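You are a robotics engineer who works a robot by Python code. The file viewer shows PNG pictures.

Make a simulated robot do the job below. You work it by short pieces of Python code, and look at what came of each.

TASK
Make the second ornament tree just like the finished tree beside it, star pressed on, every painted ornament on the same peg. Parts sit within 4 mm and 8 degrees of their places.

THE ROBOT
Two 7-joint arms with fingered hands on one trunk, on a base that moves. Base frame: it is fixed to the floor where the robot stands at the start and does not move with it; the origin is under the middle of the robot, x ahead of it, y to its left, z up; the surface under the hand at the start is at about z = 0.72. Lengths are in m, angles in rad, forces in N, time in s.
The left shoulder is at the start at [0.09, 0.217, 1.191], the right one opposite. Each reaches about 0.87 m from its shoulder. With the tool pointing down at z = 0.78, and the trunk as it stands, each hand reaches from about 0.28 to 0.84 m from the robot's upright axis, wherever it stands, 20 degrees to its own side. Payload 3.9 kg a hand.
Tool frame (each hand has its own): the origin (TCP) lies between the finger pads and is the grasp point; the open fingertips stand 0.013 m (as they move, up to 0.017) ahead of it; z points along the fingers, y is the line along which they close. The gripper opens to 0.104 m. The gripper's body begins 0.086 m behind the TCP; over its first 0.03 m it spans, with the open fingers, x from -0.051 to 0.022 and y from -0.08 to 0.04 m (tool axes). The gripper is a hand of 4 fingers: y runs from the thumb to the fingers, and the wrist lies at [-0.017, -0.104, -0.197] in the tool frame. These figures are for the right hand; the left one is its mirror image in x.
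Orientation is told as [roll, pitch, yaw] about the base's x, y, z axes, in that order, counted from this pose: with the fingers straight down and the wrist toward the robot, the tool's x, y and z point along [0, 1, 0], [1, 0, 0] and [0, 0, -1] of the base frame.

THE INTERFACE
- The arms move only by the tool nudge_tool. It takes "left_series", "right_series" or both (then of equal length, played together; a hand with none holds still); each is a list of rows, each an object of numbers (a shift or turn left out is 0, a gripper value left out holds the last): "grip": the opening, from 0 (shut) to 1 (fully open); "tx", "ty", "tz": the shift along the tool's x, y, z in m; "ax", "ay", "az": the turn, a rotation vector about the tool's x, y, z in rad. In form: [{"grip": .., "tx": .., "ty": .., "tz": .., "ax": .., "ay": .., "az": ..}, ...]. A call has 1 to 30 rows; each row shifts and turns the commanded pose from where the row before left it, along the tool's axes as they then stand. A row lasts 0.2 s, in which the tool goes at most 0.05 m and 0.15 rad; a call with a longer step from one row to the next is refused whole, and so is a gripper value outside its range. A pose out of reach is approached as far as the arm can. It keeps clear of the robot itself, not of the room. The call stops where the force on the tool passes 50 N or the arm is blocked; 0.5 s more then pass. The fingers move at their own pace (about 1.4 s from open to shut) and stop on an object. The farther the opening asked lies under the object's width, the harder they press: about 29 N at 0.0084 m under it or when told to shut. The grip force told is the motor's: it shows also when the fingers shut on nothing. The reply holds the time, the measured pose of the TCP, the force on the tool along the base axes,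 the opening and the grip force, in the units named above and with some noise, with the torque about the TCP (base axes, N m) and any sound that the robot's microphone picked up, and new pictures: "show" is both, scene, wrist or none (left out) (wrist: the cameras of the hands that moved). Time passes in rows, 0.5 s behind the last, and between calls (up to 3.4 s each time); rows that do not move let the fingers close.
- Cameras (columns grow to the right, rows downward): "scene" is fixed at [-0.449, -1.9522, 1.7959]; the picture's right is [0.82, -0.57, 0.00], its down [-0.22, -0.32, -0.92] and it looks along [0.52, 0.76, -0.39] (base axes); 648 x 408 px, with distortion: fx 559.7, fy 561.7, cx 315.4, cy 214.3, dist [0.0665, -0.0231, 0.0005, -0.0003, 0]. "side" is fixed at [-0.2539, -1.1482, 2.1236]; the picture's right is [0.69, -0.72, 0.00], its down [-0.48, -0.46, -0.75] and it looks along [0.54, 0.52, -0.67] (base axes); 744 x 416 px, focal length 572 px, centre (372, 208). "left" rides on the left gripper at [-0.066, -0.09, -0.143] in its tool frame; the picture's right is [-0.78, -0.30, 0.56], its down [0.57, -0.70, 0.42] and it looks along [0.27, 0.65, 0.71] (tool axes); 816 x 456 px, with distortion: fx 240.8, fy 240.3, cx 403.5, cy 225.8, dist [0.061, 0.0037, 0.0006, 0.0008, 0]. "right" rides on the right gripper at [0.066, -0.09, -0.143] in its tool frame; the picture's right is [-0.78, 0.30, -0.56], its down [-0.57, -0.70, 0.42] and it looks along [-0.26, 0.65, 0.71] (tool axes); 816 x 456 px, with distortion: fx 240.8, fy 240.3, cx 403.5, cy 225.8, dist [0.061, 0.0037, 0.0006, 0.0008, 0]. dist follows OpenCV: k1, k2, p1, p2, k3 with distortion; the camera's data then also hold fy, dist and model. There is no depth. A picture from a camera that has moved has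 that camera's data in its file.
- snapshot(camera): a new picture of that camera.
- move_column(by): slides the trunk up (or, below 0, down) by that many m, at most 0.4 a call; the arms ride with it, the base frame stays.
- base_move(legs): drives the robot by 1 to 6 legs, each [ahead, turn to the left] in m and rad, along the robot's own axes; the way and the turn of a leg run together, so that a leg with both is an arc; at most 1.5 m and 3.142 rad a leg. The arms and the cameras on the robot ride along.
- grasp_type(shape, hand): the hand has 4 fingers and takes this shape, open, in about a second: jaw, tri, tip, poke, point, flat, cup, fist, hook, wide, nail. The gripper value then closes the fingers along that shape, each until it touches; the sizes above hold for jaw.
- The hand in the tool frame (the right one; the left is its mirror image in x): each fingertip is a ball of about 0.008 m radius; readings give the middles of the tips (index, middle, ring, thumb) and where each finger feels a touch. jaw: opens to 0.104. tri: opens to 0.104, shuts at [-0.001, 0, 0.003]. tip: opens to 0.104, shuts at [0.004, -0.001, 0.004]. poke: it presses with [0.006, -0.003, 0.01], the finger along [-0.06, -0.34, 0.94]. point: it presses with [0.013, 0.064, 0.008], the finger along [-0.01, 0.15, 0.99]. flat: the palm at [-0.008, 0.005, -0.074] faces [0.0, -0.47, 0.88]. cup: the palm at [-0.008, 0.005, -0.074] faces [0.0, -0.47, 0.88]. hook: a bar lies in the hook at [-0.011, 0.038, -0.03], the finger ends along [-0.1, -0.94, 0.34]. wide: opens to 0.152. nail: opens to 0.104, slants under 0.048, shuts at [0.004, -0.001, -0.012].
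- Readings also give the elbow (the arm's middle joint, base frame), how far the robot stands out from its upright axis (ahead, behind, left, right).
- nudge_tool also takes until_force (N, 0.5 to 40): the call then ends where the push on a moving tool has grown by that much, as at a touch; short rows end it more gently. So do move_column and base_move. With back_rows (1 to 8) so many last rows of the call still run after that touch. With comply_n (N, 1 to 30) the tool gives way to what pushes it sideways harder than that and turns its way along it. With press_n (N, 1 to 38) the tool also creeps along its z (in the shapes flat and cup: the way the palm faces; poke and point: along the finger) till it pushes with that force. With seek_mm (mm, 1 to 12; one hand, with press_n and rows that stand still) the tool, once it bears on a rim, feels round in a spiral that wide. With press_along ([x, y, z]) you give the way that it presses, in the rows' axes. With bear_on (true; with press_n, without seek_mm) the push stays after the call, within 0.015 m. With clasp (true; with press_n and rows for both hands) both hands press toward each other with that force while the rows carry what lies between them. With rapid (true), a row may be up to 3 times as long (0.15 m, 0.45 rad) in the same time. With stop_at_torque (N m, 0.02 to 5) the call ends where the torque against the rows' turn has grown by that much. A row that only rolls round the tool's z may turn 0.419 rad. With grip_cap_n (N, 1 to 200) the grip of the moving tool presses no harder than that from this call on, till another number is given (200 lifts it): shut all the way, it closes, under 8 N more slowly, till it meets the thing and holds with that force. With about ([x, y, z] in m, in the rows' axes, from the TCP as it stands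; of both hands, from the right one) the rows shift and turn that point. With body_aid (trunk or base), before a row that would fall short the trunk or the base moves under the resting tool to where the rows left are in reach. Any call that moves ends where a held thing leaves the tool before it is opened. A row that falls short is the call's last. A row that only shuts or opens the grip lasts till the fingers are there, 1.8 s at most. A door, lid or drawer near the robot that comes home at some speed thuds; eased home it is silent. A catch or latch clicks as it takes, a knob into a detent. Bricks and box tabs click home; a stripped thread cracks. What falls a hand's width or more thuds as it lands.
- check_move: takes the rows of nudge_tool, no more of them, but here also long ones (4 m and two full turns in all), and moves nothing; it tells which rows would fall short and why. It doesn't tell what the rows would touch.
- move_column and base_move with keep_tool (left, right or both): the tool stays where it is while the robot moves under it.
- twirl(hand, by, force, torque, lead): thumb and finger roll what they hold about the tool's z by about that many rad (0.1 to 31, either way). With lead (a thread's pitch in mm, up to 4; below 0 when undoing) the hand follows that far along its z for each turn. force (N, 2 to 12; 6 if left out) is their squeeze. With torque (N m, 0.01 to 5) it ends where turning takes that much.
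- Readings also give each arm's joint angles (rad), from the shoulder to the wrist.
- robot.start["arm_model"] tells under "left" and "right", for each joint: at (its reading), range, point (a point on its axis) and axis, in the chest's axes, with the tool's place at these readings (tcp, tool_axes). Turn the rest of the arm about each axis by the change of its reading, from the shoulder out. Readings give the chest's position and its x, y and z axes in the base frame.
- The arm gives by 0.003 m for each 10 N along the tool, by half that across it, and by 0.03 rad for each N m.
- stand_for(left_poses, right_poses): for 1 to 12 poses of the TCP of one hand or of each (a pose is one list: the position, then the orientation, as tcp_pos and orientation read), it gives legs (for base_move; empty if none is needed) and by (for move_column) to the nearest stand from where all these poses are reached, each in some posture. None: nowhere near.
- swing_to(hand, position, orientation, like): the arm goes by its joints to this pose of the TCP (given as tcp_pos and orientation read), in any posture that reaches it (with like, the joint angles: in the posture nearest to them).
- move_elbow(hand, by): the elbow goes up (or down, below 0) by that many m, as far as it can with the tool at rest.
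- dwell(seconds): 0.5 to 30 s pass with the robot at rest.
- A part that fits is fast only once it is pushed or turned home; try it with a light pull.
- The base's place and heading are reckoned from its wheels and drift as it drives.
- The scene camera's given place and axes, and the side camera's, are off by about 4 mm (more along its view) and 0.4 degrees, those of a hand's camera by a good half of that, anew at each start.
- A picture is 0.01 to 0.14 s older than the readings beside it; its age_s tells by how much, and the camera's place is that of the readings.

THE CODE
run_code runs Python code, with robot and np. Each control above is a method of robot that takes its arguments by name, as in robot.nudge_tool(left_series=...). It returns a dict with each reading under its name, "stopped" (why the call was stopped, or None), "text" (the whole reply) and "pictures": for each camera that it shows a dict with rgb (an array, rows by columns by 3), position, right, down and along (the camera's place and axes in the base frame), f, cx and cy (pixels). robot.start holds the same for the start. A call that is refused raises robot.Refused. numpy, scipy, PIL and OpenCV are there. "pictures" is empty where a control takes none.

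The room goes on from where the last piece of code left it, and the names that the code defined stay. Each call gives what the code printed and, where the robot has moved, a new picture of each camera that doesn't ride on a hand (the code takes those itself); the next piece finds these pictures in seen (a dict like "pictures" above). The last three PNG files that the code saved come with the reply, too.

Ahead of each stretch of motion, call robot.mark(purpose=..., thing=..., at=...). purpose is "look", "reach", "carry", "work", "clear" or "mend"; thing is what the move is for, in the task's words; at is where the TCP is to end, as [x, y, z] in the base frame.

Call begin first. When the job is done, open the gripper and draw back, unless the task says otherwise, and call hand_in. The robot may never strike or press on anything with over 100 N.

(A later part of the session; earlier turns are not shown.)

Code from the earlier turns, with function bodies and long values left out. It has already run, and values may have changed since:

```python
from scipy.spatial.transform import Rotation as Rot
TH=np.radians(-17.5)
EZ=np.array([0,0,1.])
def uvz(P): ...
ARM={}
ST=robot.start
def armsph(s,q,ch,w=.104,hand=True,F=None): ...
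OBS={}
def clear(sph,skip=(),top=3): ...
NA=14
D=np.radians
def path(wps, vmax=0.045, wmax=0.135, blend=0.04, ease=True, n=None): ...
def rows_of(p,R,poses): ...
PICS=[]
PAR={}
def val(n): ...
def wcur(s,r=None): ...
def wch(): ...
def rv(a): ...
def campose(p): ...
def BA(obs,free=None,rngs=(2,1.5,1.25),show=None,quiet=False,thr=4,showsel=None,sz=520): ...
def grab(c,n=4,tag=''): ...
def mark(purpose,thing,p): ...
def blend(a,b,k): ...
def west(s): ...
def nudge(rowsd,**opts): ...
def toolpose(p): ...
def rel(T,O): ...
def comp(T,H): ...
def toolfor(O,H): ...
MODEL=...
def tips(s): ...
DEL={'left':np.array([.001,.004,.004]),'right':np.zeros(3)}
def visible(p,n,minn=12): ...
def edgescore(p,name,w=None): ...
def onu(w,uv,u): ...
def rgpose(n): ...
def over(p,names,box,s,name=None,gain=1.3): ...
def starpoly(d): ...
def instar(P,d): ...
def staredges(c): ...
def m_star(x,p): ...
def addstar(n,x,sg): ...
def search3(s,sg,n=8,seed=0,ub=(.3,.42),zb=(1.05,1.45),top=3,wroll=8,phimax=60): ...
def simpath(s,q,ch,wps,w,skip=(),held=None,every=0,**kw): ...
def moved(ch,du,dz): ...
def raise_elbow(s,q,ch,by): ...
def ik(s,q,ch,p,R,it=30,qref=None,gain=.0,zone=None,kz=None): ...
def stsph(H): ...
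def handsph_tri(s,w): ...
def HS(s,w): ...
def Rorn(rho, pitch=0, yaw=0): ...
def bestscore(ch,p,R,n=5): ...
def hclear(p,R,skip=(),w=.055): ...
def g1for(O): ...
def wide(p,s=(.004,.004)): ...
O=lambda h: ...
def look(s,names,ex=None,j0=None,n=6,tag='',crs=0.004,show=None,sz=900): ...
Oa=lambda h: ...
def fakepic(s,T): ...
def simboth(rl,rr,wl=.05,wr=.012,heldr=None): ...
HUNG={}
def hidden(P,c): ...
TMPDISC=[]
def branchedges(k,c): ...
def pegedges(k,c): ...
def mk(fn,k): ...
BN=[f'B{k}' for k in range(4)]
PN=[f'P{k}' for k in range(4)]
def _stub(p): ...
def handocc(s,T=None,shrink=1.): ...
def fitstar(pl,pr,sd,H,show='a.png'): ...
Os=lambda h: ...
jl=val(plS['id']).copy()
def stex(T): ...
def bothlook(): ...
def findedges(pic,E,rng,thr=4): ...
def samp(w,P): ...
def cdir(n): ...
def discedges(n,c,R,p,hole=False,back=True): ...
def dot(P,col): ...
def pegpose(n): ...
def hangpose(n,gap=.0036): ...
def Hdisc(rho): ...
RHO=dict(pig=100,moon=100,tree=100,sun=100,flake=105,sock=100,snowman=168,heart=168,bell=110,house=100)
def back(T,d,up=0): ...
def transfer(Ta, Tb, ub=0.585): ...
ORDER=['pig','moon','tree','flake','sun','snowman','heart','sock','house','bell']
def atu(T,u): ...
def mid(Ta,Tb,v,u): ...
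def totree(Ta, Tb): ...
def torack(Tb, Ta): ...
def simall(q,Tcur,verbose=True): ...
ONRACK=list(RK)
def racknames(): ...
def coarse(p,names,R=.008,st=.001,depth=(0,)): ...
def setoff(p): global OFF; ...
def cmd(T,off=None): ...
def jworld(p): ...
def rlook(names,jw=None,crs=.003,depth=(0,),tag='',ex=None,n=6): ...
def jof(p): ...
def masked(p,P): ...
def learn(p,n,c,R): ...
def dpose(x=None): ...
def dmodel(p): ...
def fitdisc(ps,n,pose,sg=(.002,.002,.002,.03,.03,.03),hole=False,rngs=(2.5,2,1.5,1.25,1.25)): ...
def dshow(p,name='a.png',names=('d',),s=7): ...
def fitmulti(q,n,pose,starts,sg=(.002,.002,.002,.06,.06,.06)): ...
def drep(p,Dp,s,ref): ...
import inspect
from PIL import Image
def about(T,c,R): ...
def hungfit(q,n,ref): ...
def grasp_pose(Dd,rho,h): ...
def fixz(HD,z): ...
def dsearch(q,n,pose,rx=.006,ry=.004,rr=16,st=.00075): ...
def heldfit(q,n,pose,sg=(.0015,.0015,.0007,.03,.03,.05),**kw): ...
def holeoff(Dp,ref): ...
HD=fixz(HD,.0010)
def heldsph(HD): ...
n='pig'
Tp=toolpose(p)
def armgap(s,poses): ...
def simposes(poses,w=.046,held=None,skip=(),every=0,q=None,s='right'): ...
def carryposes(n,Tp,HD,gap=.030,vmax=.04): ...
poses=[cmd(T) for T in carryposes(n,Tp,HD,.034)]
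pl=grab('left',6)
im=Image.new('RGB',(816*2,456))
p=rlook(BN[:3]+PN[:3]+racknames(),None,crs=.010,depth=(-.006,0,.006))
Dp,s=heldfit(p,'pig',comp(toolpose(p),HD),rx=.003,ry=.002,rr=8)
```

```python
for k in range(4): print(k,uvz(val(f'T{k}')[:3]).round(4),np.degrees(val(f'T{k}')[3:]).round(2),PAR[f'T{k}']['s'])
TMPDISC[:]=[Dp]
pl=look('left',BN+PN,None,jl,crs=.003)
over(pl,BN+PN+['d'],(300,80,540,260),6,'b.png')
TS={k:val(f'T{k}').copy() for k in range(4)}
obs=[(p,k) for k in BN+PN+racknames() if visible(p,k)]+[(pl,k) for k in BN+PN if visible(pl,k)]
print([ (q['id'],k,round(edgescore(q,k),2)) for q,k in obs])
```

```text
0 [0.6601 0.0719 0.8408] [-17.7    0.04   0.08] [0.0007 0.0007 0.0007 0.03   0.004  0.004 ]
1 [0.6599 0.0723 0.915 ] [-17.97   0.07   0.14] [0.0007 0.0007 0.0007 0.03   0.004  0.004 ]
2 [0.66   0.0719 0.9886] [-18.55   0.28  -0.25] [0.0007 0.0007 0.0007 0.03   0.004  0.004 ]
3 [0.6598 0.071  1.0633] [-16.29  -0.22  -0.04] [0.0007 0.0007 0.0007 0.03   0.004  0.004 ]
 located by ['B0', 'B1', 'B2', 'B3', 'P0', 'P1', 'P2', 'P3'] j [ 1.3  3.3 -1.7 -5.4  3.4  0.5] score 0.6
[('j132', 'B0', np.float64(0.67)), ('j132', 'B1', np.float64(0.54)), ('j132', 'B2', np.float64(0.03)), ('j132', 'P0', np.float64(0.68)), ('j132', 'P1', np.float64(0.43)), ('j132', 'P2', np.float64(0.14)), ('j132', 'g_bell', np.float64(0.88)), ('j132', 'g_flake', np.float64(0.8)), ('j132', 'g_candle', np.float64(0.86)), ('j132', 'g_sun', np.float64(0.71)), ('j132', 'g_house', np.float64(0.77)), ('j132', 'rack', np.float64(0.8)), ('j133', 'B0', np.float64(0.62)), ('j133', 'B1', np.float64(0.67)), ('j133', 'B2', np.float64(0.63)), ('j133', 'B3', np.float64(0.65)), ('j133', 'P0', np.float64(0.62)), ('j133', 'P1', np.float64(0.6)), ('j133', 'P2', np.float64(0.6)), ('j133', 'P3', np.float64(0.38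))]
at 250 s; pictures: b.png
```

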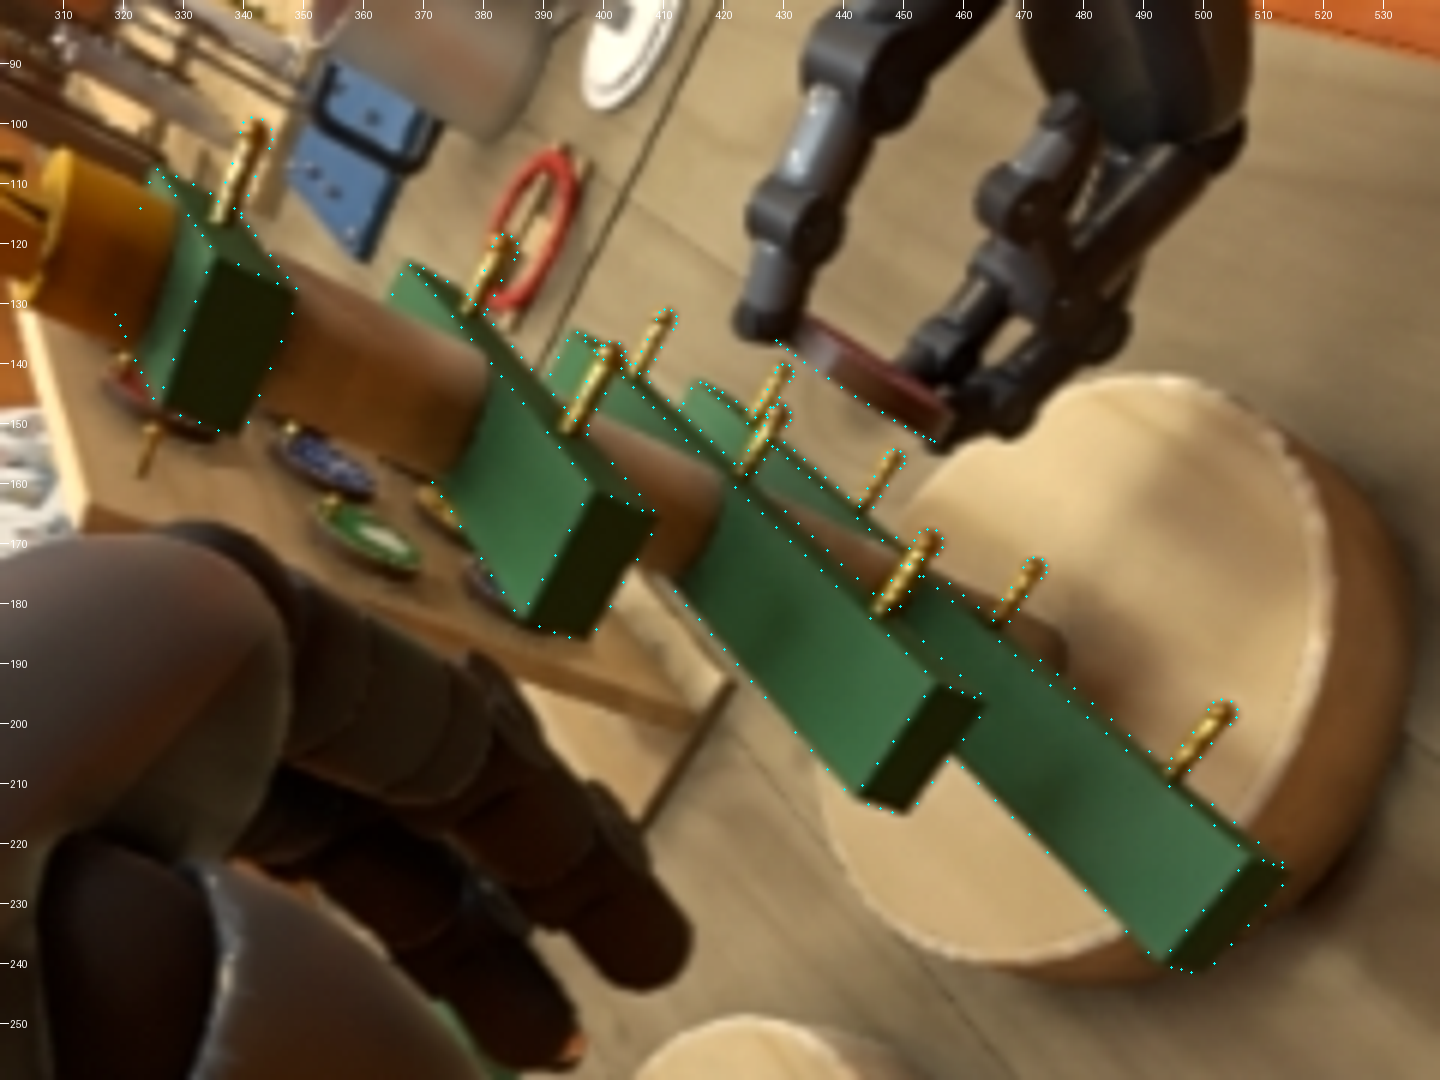

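```python
TN=BN[:3]+PN[:3]
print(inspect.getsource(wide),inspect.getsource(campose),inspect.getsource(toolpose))
j0=val(p['id']).copy()
def relocate(q,names,R=.004,depth=(-.003,0,.003),lead=None):
    names=[k for k in names if visible(q,k)]
    coarse(q,[k for k in (lead or names) if k in names],R=R,depth=depth,st=.00075)
    BA([(q,k) for k in names],free=['j'],rngs=(4,3,2,1.5,1.25,1.25),quiet=True,thr=3)
    print({k:round(float(edgescore(q,k)),2) for k in names},(val(q['id'])*1000).round(1),'vision-reading',(uvz(toolpose(q)[0]-wcur('right',q['st'])[0])*1000).round(1))
relocate(p,TN,lead=['B2','P2'])
print({k:round(float(edgescore(p,k)),2) for k in racknames() if visible(p,k)},(j0*1000).round(1))
over(p,BN+PN+racknames(),(0,0,560,456),2.5,'a.png')
```

```text
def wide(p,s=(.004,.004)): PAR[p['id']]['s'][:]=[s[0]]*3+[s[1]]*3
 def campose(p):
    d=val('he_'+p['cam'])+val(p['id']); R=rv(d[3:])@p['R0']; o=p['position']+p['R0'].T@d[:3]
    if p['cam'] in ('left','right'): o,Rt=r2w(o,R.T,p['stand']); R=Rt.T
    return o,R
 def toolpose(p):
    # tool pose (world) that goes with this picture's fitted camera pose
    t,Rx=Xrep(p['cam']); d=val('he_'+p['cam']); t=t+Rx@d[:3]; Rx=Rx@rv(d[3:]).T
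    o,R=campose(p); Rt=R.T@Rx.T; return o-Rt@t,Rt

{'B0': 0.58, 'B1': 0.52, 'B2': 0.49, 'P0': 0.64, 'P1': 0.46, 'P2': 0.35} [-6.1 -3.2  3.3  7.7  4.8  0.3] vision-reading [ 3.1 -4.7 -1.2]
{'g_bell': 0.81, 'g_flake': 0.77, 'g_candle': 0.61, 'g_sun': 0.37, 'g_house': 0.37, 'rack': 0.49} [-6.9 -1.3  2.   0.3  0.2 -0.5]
at 250 s; pictures: a.png
```

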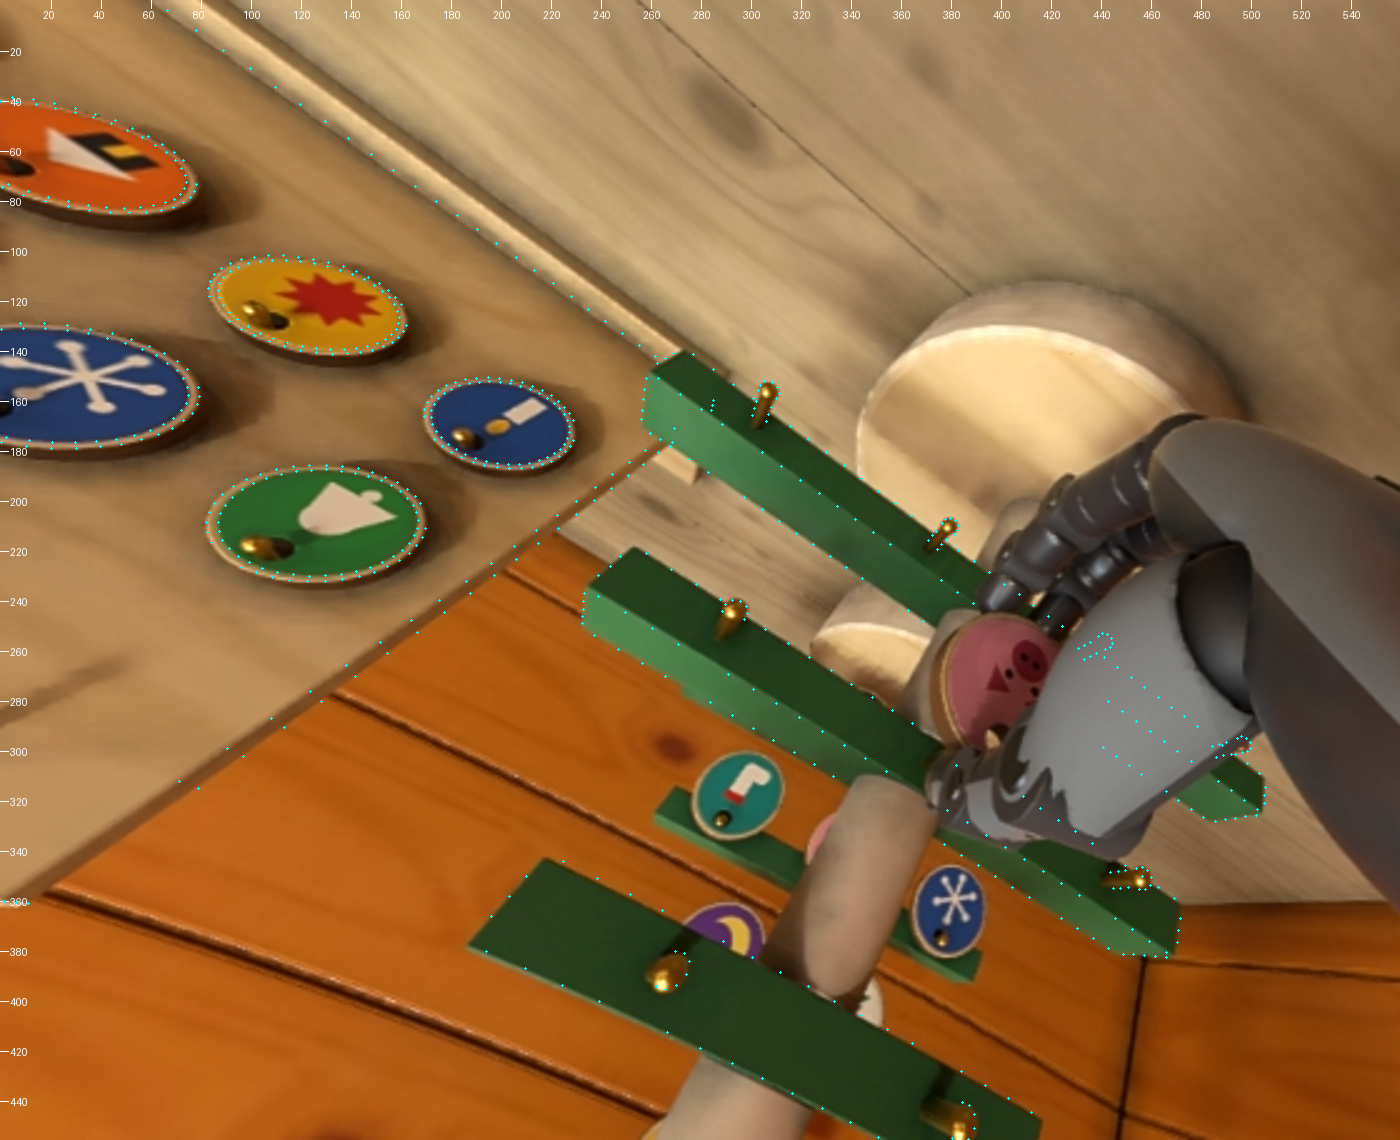

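```python
for k in range(4): PAR[f'T{k}']['s'][:3]=.0012
obs=[(p,k) for k in BN[:3]+PN[:3]+racknames() if visible(p,k)]+[(pl,k) for k in BN+PN if visible(pl,k)]
BA(obs,free=['j','T0','T1','T2','T3'],rngs=(2.5,2,1.5,1.25,1.25),thr=3)
for k in range(4): print(k,uvz(val(f'T{k}')[:3]).round(4),np.degrees(val(f'T{k}')[3:]).round(2),(uvz(val(f'T{k}')[:3]-TS[k][:3])*1000).round(1))
print([(k,round(float(edgescore(q,k)),2)) for q,k in obs]); print((val(p['id'])*1000).round(1),(val(pl['id'])*1000).round(1))
setoff(p)
Dp,s=heldfit(p,'pig',comp(toolpose(p),HD),rx=.003,ry=.002,rr=8); HD2=drep(p,Dp,s,hangpose('pig')); print('hole vs peg',holeoff(Dp,hangpose('pig')))
Dp=fitdisc([p,pl],'pig',Dp,sg=(.0015,.0015,.0015,.03,.03,.03),rngs=(1.5,1.25,1.25)); HD2=drep(p,Dp,edgescore(p,'d'),hangpose('pig')); print('hole vs peg',holeoff(Dp,hangpose('pig')),edgescore(pl,'d'))
over(pl,BN+PN+['d'],(400,110,480,180),14,'b.png')
over(p,BN+PN+['d'],(170,130,520,456),4,'a.png')
```

```text
T0 [ 0.6509 -0.1296  0.8402 -0.3052  0.0014  0.0026] sd [0.0003 0.0001 0.0002 0.0012 0.0011 0.0025]
T1 [ 0.6509 -0.1291  0.9149 -0.3081  0.002   0.0012] sd [0.0003 0.0001 0.0002 0.0015 0.001  0.002 ]
T2 [ 0.6511 -0.1291  0.9892 -0.3189  0.003  -0.0024] sd [0.0003 0.0002 0.0002 0.0021 0.0013 0.0032]
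T3 [ 0.6504 -0.1311  1.0638 -0.2845 -0.0042  0.0041] sd [0.0004 0.001  0.0003 0.0038 0.0034 0.0032]
j132:B0:67:0.37 j132:B1:65:0.33 j132:B2:30:0.37 j132:P0:25:0.19 j132:P1:18:0.28 j132:g_bell:76:0.15 j132:g_flake:48:0.21 j132:g_candle:75:0.12 j132:g_sun:76:0.20 j132:g_house:50:0.22 j132:rack:66:0.14 j133:B0:87:0.20 j133:B1:79:0.14 j133:B2:57:0.31 j133:B3:38:0.25 j133:P0:50:0.31 j133:P1:35:0.32 j133:P2:23:0.20 j133:P3:12:0.32
0 [0.6598 0.0721 0.8402] [-17.49   0.08   0.15] [-0.3  0.2 -0.6]
1 [0.6596 0.0726 0.9149] [-17.65   0.11   0.07] [-0.3  0.3 -0.1]
2 [0.6598 0.0727 0.9892] [-18.27   0.17  -0.13] [-0.2  0.7  0.6]
3 [0.6597 0.0705 1.0638] [-16.3   -0.24   0.23] [-0.  -0.4  0.5]
[('B0', 0.71), ('B1', 0.55), ('B2', 0.61), ('P0', 0.7), ('P1', 0.58), ('g_bell', 0.87), ('g_flake', 0.8), ('g_candle', 0.87), ('g_sun', 0.71), ('g_house', 0.79), ('rack', 0.81), ('B0', 0.62), ('B1', 0.7), ('B2', 0.66), ('B3', 0.62), ('P0', 0.61), ('P1', 0.57), ('P2', 0.6), ('P3', 0.61)]
[-6.1 -1.8  2.   1.7  1.6  0.5] [ 1.2  2.1 -3.2 -2.   2.1  3.7]
 disc score 0.65 vs place (right,up,out) mm [-2.   2.2 31.4] rot [ 0.5 -0.7  1.3] | in tool [-8.   3.2  1.3] normal [ 0.025  0.    -1.   ]
hole vs peg [-2.4 -0.3 31.6]
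 disc score 0.65 vs place (right,up,out) mm [-2.   2.1 31.3] rot [ 0.7 -1.   1.2] | in tool [-8.   3.3  1.5] normal [ 0.02   0.002 -1.   ]
hole vs peg [-2.3 -0.4 31.5] 0.7626874087624326
at 250 s; pictures: b.png, a.png
```

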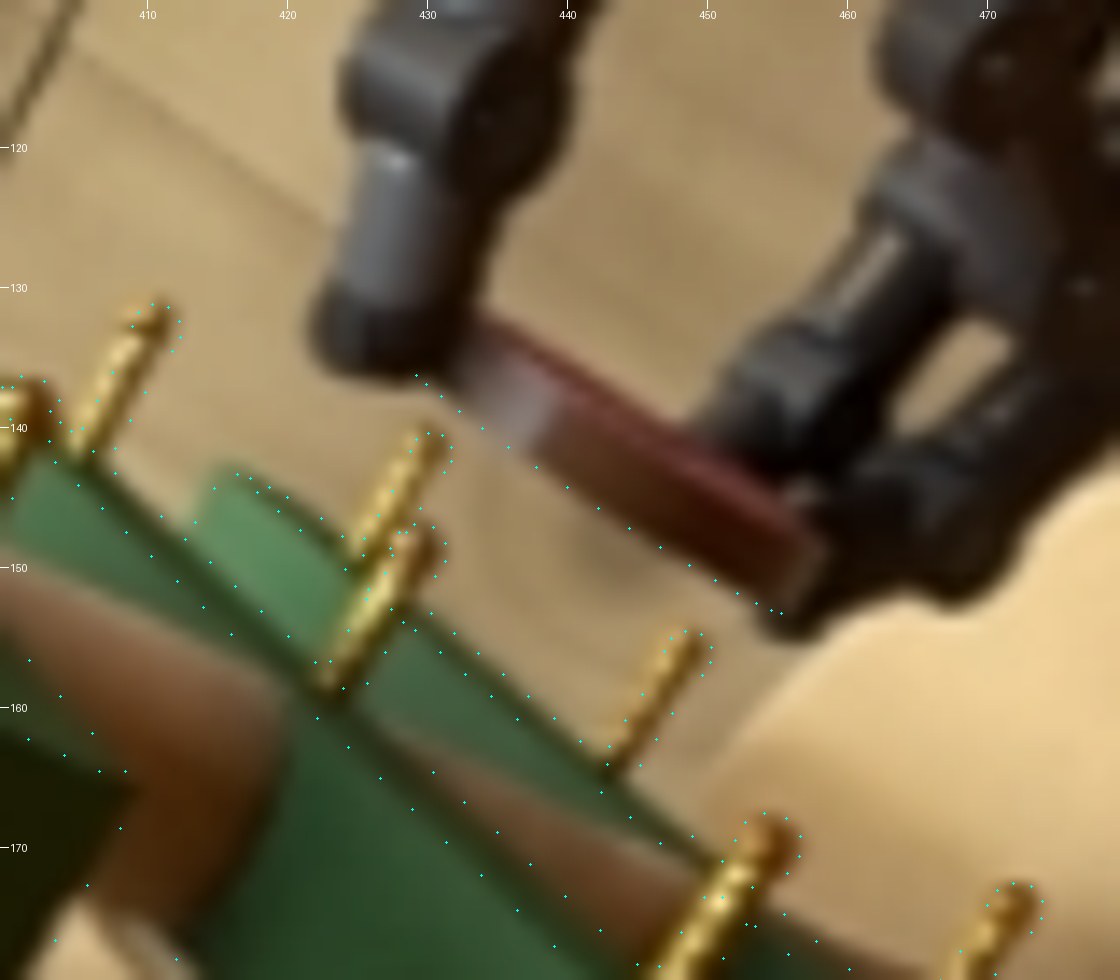

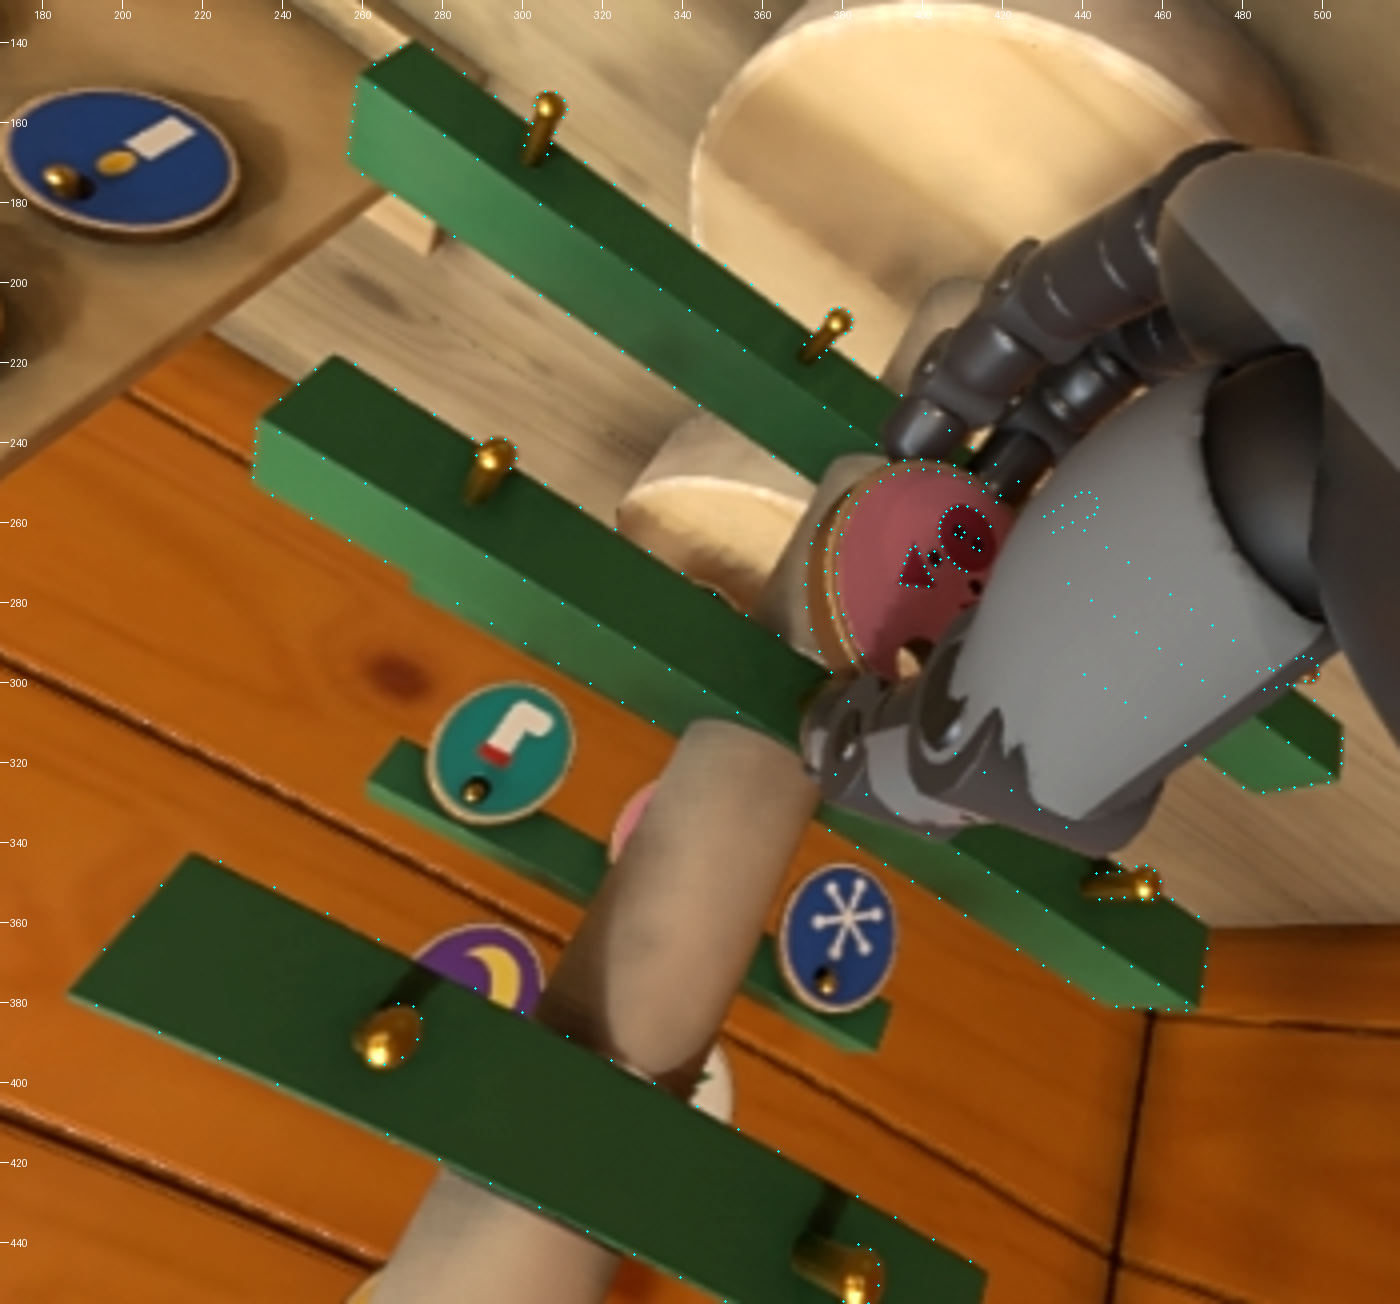

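```python
for k in range(4): PAR[f'T{k}']['m'][:]=val(f'T{k}'); PAR[f'T{k}']['s'][:3]=.0005
def insertposes(n,Tp,Dn,gap=.0040,lower=.0018):
    c,R=hangpose(n,gap); HDn=rel(Tp,Dn); e=Rot.from_matrix(R@Dn[1].T).as_rotvec()
    Rt=(rv(e) if np.linalg.norm(e)>D(2.5) else np.eye(3))@Tp[1]; hole=HDn[0]+HDn[1][:,1]*.016
    at=lambda d,dz=0:(c+R[:,1]*(.0185+dz)+R[:,2]*d-Rt@hole,Rt)
    d0=holeoff(Dn,(c,R))[2]/1000; db=.0225-gap+.0015
    P=[blend(Tp,at(db),.35),blend(Tp,at(db),.75),at(db)] if d0>db+.006 else [blend(Tp,at(db),.6),at(db)]
    return P+[at(db*.75),at(db*.5),at(db*.25),at(.0012),at(0,-lower*.6),at(0,-lower)]
poses=[cmd(T) for T in insertposes(n,toolpose(p),Dp)]
print([(uvz(T[0]-west('right')[0])*1000).round(1) for T in poses])
mark('carry','pig ornament',poses[-1][0])
r=nudge({'right':rows_of(*west('right'),poses)},until_force=2); tips('right')
TMPDISC[:]=[hangpose(n)]
p=rlook(BN[:3]+PN[:3]+racknames(),jof(p),crs=.003)
Dp,s=heldfit(p,n,comp(toolpose(p),HD2),rx=.003,ry=.002,rr=8); HD=drep(p,Dp,s,hangpose(n)); print('hole vs peg',holeoff(Dp,hangpose(n))); dshow(p,'a.png',('d','P1','B1'))
```

```text
[array([ 3.9, -0.8,  0.1]), array([ 8.3, -1.8,  0.3]), array([11.1, -2.4,  0.4]), array([16.1, -2.4,  0.4]), array([21.1, -2.4,  0.4]), array([26.1, -2.4,  0.4]), array([29.9, -2.4,  0.4]), array([31.1, -2.4, -0.7]), array([31.1, -2.4, -1.4])]
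  vs plan mm [-1.2 -0.5  0. ] deg [ 0.   0.1 -0.1]
right uvz [0.6266 0.068  0.8922] F [-0.2, 0.3, 0.1] T [-0.01, 0.0, 0.01] w 0.0447 ff 5.4 q [ 1.44  0.33 -1.84  1.76  0.42 -1.44 -1.04] elb [ 0.42 -0.22  1.14] chz 1.1636
  t 252.3 stopped: None right_touch: [[0.0067, 0.0216, 0.004], [-0.0104, 0.0262, 0.0042], -, [-0.0015, -0.0255, 0.0029]] right joints allow a turn about the tool's z of: [3.84, -1.396]
  tips [[0.0092, 0.0286, 0.0043], [-0.0111, 0.0305, 0.0038], [-0.0295, -0.0047, -0.0626], [-0.0004, -0.0322, 0.0024]] ['right_touch: [[0.0067, 0.0216, 0.004], [-0.0104, 0.0262, 0.0042], None, [-0.0015, -0.0255, 0.0029]]']
 located by 11, score 0.70; vision-reading [ 2.9 -3.2  0. ]
 disc score 0.67 vs place (right,up,out) mm [0.3 1.2 0.7] rot [0.7 0.1 0.3] | in tool [-7.8  3.3  1.4] normal [ 0.036  0.005 -0.999]
hole vs peg [ 0.2 -1.3  0.9]
at 252 s; pictures: scene, side, a.png
```

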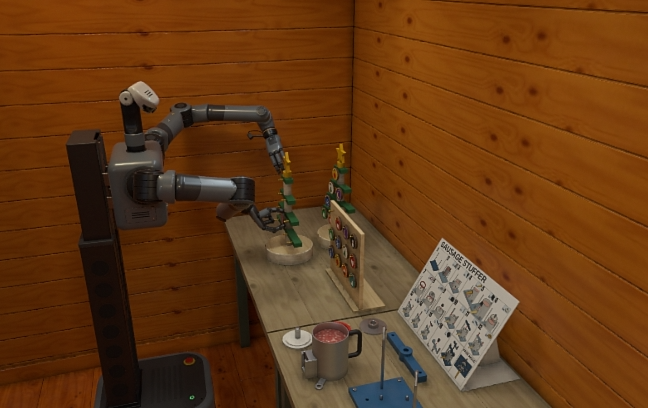

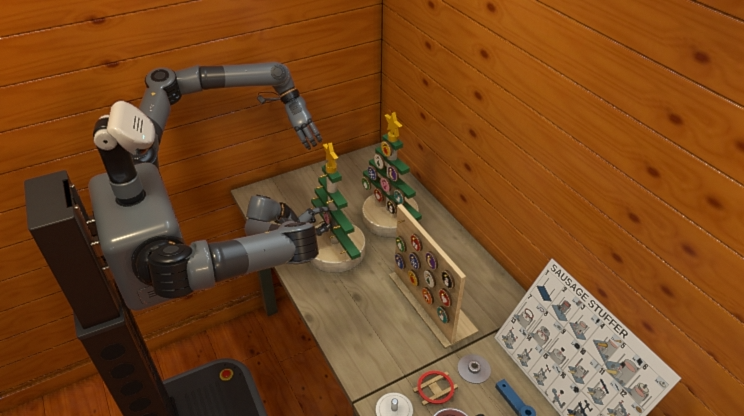

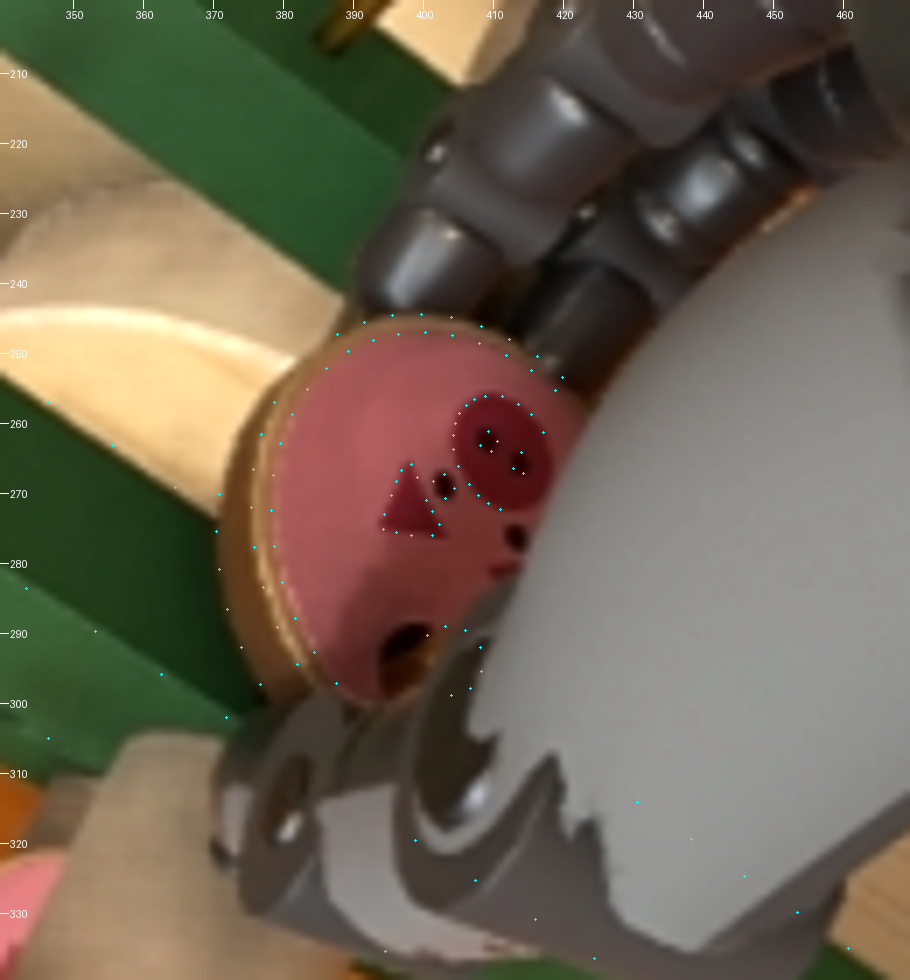

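```python
HSTD=np.array([-.001,.002,.0016])
def trip(n,rho,Tprev,q):
    Tg=grasp_pose(rgpose(n),rho,HSTD); Ta=back(Tg,.018); HDn=rel(Tg,rgpose(n))
    P=path([Tprev]+torack(Tprev,Ta),vmax=.045,blend=.035)+[Tg]
    print(n,rho); q=simposes(P,w=.058,skip=('rackorn','rack','t1','t2','t3','t4'),q=q)
    Th=toolfor(hangpose(n),HDn); P=carryposes(n,Tg,HDn)+[Th]
    q=simposes(P,skip=('rackorn','rack','t1','t2','t3','t4'),q=q); return Th,q
print(RHO)
for rh in (90,):
    q=np.array(ST['right_joint angles']); Tq=toolpose(p)
    for m_ in ORDER[1:]:
        Tq,q=trip(m_,rh if RHO[m_]<120 else RHO[m_],Tq,q)
```

```text
{'pig': 100, 'moon': 100, 'tree': 100, 'sun': 100, 'flake': 105, 'sock': 100, 'snowman': 168, 'heart': 168, 'bell': 110, 'house': 100}
moon 90
 n 14 arm (0.174, 'stack', 12, 0) hand (0.021, 'stack', 19, 0) held (9,) table 0.115 jm (0.18, 4, 5) err 0.0 dq 0.16 q [ 1.57  1.33 -2.05  1.82  0.29 -0.5  -1.33] elb [ 0.3  -0.45  1.24]
 n 19 arm (0.152, 'sock_', 12, 18) hand (0.013, 'stack', 19, 18) held (9,) table 0.188 jm (0.12, 4, 11) err 0.0 dq 0.13 q [ 1.61  0.56 -1.82  2.01  0.51 -1.4  -1.04] elb [ 0.42 -0.27  1.2 ]
tree 90
 n 13 arm (0.174, 'sock_', 12, 0) hand (0.031, 'stack', 19, 0) held (9,) table 0.123 jm (0.18, 4, 4) err 0.0 dq 0.14 q [ 1.44  1.2  -2.09  1.66 -0.   -0.46 -1.03] elb [ 0.33 -0.44  1.21]
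 n 21 arm (0.16, 'nstar', 12, 20) hand (0.014, 'stack', 7, 20) held (9,) table 0.126 jm (0.19, 4, 12) err 0.0 dq 0.12 q [ 1.63  0.31 -1.76  1.79  0.61 -1.42 -1.06] elb [ 0.43 -0.2   1.19]
flake 90
 n 14 arm (0.181, 'nstar', 12, 0) hand (0.028, 'stack', 7, 0) held (9,) table 0.123 jm (0.21, 4, 6) err 0.0 dq 0.13 q [ 1.5   1.06 -2.1   1.71  0.12 -0.63 -1.05] elb [ 0.36 -0.41  1.21]
 n 20 arm (0.175, 'stack', 12, 19) hand (0.046, 'stack', 7, 15) held (9,) table 0.114 jm (0.27, 4, 10) err 0.0 dq 0.13 q [ 1.49  0.1  -1.83  1.52  0.51 -1.37 -1.05] elb [ 0.42 -0.16  1.13]
sun 90
 n 15 arm (0.139, 'table', 11, 12) hand (0.043, 'base2', 16, 4) held (9,) table 0.048 jm (0.34, 3, 9) err 0.0 dq 0.14 q [ 1.4   0.9  -2.18  1.51 -0.06 -0.6  -0.81] elb [ 0.38 -0.38  1.17]
 n 19 arm (0.14, 'table', 11, 0) hand (0.001, 'stack', 44, 18) held (9,) table 0.051 jm (0.2, 4, 12) err 0.0 dq 0.14 q [ 1.83  0.55 -1.77  2.03  0.74 -1.36 -1.08] elb [ 0.42 -0.25  1.27]
snowman 168
 n 16 arm (0.118, 'pot', 11, 15) hand (0.021, 'stack', 19, 0) held (9,) table 0.194 jm (0.05, 4, 4) err 0.0 dq 0.79 q [ 0.37  0.86 -0.22  1.14 -0.76  0.76 -0.16] elb [ 0.23 -0.43  1.  ]
 n 21 arm (0.045, 'table', 11, 20) hand (0.001, 'stack', 19, 20) held (9,) table 0.033 jm (0.46, 2, 20) err 0.0 dq 0.14 q [-0.04  0.06 -0.58  1.48 -1.28  0.11 -0.44] elb [ 0.13 -0.23  0.87]
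heart 168
 n 15 arm (0.055, 'table', 11, 0) hand (0.014, 'base2', 2, 0) held (9,) table 0.034 jm (0.49, 2, 0) err 0.0 dq 0.14 q [ 0.37  0.69 -0.15  0.95 -0.82  0.85 -0.34] elb [ 0.24 -0.4   0.97]
 n 22 arm (0.049, 'table', 11, 21) hand (0.002, 'stack', 44, 21) held (9,) table 0.033 jm (0.15, 2, 21) err 0.0 dq 0.21 q [-0.07 -0.25 -0.51  1.32 -1.41  0.14 -0.6 ] elb [ 0.13 -0.14  0.89]
sock 90
 n 16 arm (0.06, 'table', 11, 0) hand (0.008, 'base2', 5, 3) held (9,) table 0.034 jm (0.2, 2, 0) err 0.0 dq 0.36 q [ 0.81  1.17 -1.44  1.39 -0.06 -0.3  -1.38] elb [ 0.28 -0.46  1.09]
 n 20 arm (0.107, 'lowstuff', 11, 0) hand (0.047, 'rackfoot', 4, 0) held (9,) table 0.051 jm (0.33, 4, 13) err 0.0 dq 0.13 q [ 0.91  0.57 -1.46  1.91  0.01 -1.43 -1.45] elb [ 0.36 -0.33  1.02]
house 90
 n 12 arm (0.126, 'table', 11, 10) hand (0.043, 'rackfoot', 5, 11) held (9,) table 0.048 jm (0.36, 4, 3) err 0.0 dq 0.14 q [ 0.85  1.08 -1.45  1.5  -0.   -0.5  -1.43] elb [ 0.3  -0.44  1.08]
 n 17 arm (0.125, 'table', 11, 16) hand (0.008, 'base2', 18, 16) held (9,) table 0.039 jm (0.46, 4, 11) err 0.0 dq 0.11 q [ 0.78  0.63 -1.51  1.8  -0.14 -1.26 -1.4 ] elb [ 0.33 -0.35  1.  ]
bell 90
 n 10 arm (0.134, 'table', 11, 0) hand (0.013, 'base2', 19, 0) held (9,) table 0.04 jm (0.34, 4, 3) err 0.0 dq 0.13 q [ 0.97  0.87 -1.36  1.7   0.2  -0.94 -1.62] elb [ 0.34 -0.4   1.08]
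 n 20 arm (0.125, 'table', 11, 19) hand (0.008, 'base2', 6, 19) held (9,) table 0.039 jm (0.25, 2, 19) err 0.0 dq 0.17 q [ 0.98 -0.16 -1.56  1.05  0.02 -1.3  -1.36] elb [ 0.34 -0.12  1.  ]
at 252 s; pictures: none, as the robot has not moved
```

```python
OPEN=.565
def release_and_next(n,nxt,rho,Dn,hover=.019,run=True,dout=None,**kw):
    Tp=toolpose(p); ref=hangpose(n); ho=holeoff(Dn,ref)/1000; R=ref[1]
    dz=np.clip(-.0022-ho[1],-.002,.0003); du=np.clip(-ho[2],-.003,.003) if abs(ho[2])>.001 else 0
    T1=(Tp[0]+R[:,1]*dz+R[:,2]*du,Tp[1]); out=lambda d:(T1[0]+R[:,2]*d,T1[1])
    Tg=grasp_pose(rgpose(nxt),rho,HSTD); Ta=back(Tg,hover-HSTD[2])
    P=[out(.004),out(.014)]+path([out(.014)]+torack(out(.014),Ta),vmax=.045,blend=.03)
    simposes([cmd(T) for T in P],w=.058,**kw); print(' other arm',armgap('right',[cmd(T) for T in P]))
    first=rows_of(*west('right'),[cmd(T1)]) if abs(dz)>.0003 or du else []
    rows=first+[{'grip':OPEN}]+rows_of(*(cmd(T1) if first else west('right')),[cmd(T) for T in P])
    t=robot.check_move(right_series=rows)['text'].split('\n')[0]; print(t)
    return rows,P
rows,P=release_and_next('pig','moon',90,Dp,skip=('t3',),every=2)
```

```text
0 [0.623 0.068 0.891] [ 1.45  0.34 -1.85  1.78  0.42 -1.45 -1.04] [ 0.42 -0.22  1.13] (0.138, 't2') (0.002, 't4', 18) (9,)
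    2 [0.596 0.061 0.893] [ 1.44  0.36 -1.86  1.88  0.4  -1.52 -1.  ] [ 0.42 -0.23  1.13] (0.166, 't2') (0.017, 't4', 19) (9,)
    4 [ 0.583 -0.012  0.909] [ 1.45  0.62 -1.91  2.13  0.31 -1.5  -0.98] [ 0.41 -0.3   1.16] (0.178, 't1') (0.034, 't2', 44) (9,)
    6 [ 0.589 -0.093  0.927] [ 1.47  0.93 -1.99  2.3   0.19 -1.37 -1.01] [ 0.38 -0.38  1.19] (0.183, 't2') (0.045, 't4', 19) (9,)
    8 [ 0.617 -0.167  0.943] [ 1.5   1.21 -2.04  2.32  0.11 -1.13 -1.09] [ 0.33 -0.44  1.22] (0.195, 't2') (0.086, 't4', 26) (9,)
    10 [ 0.665 -0.234  0.958] [ 1.53  1.37 -2.05  2.21  0.13 -0.86 -1.19] [ 0.29 -0.46  1.23] (0.216, 't2') (0.082, 'rackorn', 19) (9,)
    12 [ 0.713 -0.299  0.973] [ 1.55  1.44 -2.05  2.03  0.19 -0.62 -1.29] [ 0.27 -0.47  1.24] (0.204, 'rackorn') (0.033, 'rackorn', 7) (9,)
    14 [ 0.749 -0.31   0.975] [ 1.57  1.37 -2.05  1.9   0.26 -0.54 -1.32] [ 0.29 -0.46  1.24] (0.174, 'rackorn') (-0.002, 'rackorn', 7) (9,)
 n 15 arm (0.138, 't2', 12, 0) hand (-0.002, 'rackorn', 7, 14) held (9,) table 0.113 jm (0.17, 4, 7) err 0.0 dq 0.16 q [ 1.57  1.37 -2.05  1.9   0.26 -0.54 -1.32] elb [ 0.29 -0.46  1.24]
 other arm 0.207
every row is in reach
at 252 s; pictures: scene, side
```

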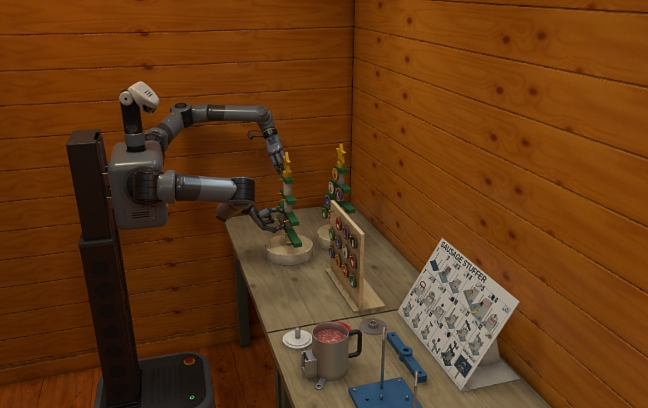

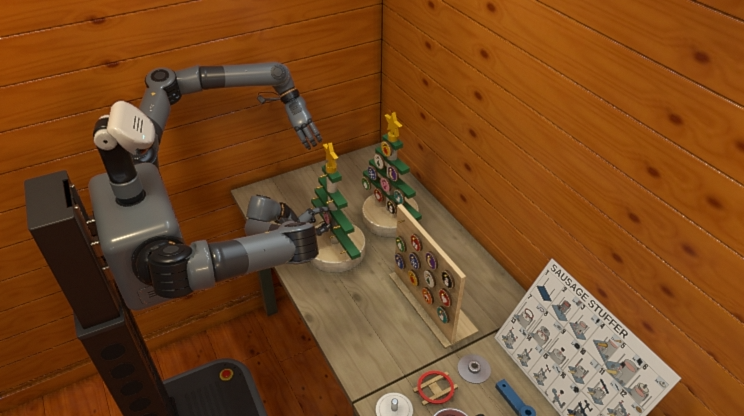

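```python
def tnames(n): 
    k=MODEL[n][0]; return BN+PN
def release(n,Dn,d=.026,gap=.0036):
    global p
    Tp=toolpose(p); ref=hangpose(n,gap); ho=holeoff(Dn,ref)/1000; R=ref[1]
    dz=np.clip(-.0022-ho[1],-.002,.0003); du=np.clip(-ho[2],-.003,.003) if abs(ho[2])>.0012 else 0
    T1=(Tp[0]+R[:,1]*dz+R[:,2]*du,Tp[1]); out=lambda d:cmd((T1[0]+R[:,2]*d,T1[1]))
    first=rows_of(*west('right'),[cmd(T1)]) if abs(dz)>.0004 or du else []
    rows=first+[{'grip':OPEN}]+rows_of(*(cmd(T1) if first else west('right')),[out(d*.2),out(d*.6),out(d)])
    mark('clear',n+' ornament',out(d)[0]); r=nudge({'right':rows}); 
    if 'right_touch' in r: tips('right')
    HUNG[n]=ref; TMPDISC[:]=[]
    p=rlook(BN+PN+racknames(),jof(p),crs=.003)
    Dq,s=heldfit(p,n,ref,sg=(.002,.0003,.003,.02,.05,.1),rx=.004,ry=.0015,rr=12); drep(p,Dq,s,ref); dshow(p,'a.png',('d',)); return Dq
Dq=release('pig',Dp)
```

```text
vs plan mm [-1.1  0.1  0.2] deg [-0.   0.  -0.1]
right uvz [0.6003 0.0684 0.8915] F [0.9, -1.0, 0.7] T [0.02, 0.05, 0.01] w 0.0587 ff 0.1 q [ 1.44  0.33 -1.85  1.83  0.41 -1.51 -1.01] elb [ 0.42 -0.23  1.13] chz 1.1636
  t 254.5 stopped: None right joints allow a turn about the tool's z of: [3.84, -1.396]
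 located by 12, score 0.69; vision-reading [ 3.5 -4.  -0.1]
 disc score 0.67 vs place (right,up,out) mm [-1.2 -1.4 -0.6] rot [-0.3  0.4 -4.6] | in tool [-10.7   5.2  28.3] normal [ 0.04  -0.013 -0.999]
at 255 s; pictures: scene, side, a.png
```

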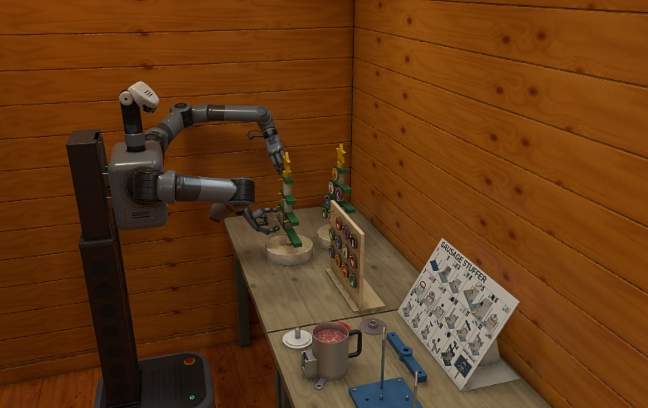

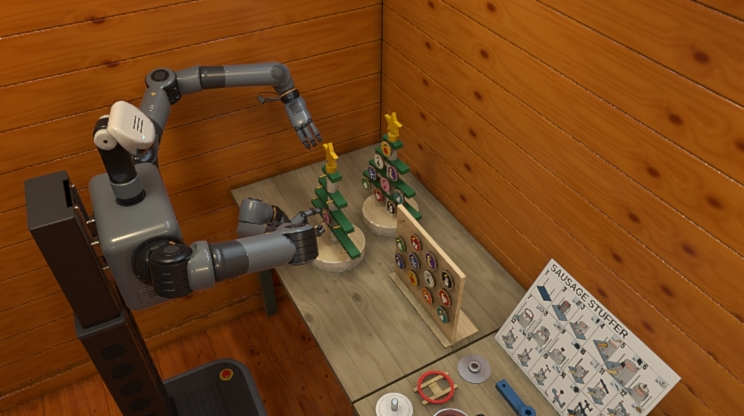

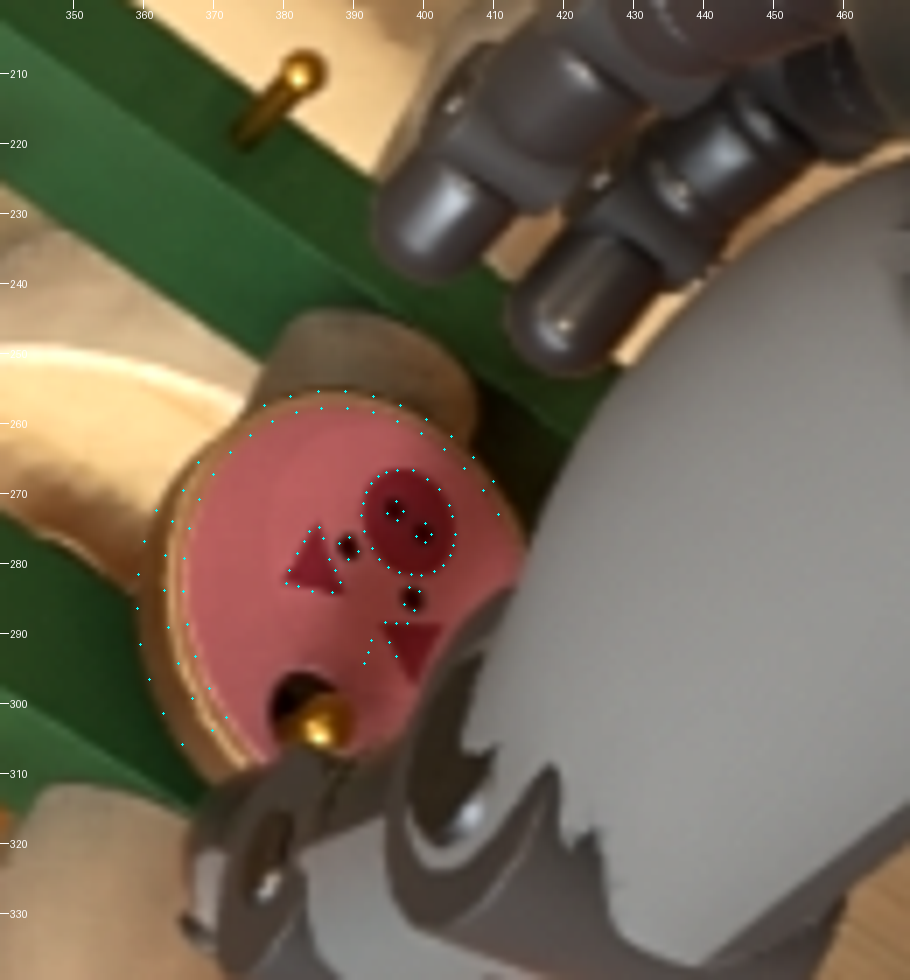

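```python
def reachposes(nxt,rho,hover=.019,T0=None):
    T0=T0 or toolpose(p); Tg=grasp_pose(rgpose(nxt),rho,HSTD); Ta=back(Tg,hover-HSTD[2])
    return [cmd(T) for T in path([T0]+torack(T0,Ta),vmax=.045,blend=.03)]
def play_poses(P,purpose,thing,**opts):
    rows=rows_of(*west('right'),P); t=robot.check_move(right_series=rows)['text'].split('\n')[0]
    assert t.startswith('every'),t
    mark(purpose,thing,P[-1][0]); return nudge({'right':rows},**opts)
def racklook(n,crs=.005,depth=(-.003,0,.003),fresh=True):
    global p,Dp,HD
    p=rlook(racknames(),jof(p),crs=crs,depth=depth)
    if fresh: print(' motif edges',learn(p,n,*rgpose(n)))
    Dp,s=hungfit(p,n,rgpose(n)); HD=drep(p,Dp,s,rgpose(n)); Dp=fitdisc([p],n,Dp,sg=(1e-5,)*6,rngs=(1.25,)); dshow(p)
n='moon'; P=reachposes(n,90); simposes(P,w=.058,every=0)
r=play_poses(P,'reach',n+' ornament'); tips('right'); racklook(n)
```

```text
n 13 arm (0.173, 't2', 12, 0) hand (-0.002, 'rackorn', 7, 12) held (9,) table 0.117 jm (0.17, 4, 5) err 0.0 dq 0.16 q [ 1.56  1.38 -2.04  1.9   0.26 -0.55 -1.32] elb [ 0.29 -0.46  1.24]
  vs plan mm [2.2 0.7 0.8] deg [ 0.2 -0.3 -0.1]
right uvz [ 0.7504 -0.3092  0.9759] F [0.3, 0.0, 0.2] T [0.0, -0.01, 0.02] w 0.0587 ff 0.0 q [ 1.57  1.36 -2.07  1.88  0.23 -0.54 -1.28] elb [ 0.29 -0.46  1.25] chz 1.1702
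  t 257.6 stopped: None right joints allow a turn about the tool's z of: [4.363, -2.967]
  tips [[0.0105, 0.0373, 0.0043], [-0.0117, 0.0367, 0.0039], [-0.03, -0.0074, -0.0538], [-0.0001, -0.0382, 0.0024]] []
 located by 9, score 0.65; vision-reading [ 3.7 -6.3 -0.7]
 motif edges 42
 disc score 0.84 vs place (right,up,out) mm [0.  0.  0.1] rot [0.  0.4 0.4] | in tool [-2.6  2.  15.8] normal [ 0.008  0.001 -1.   ]
at 258 s; pictures: scene, side, a.png
```

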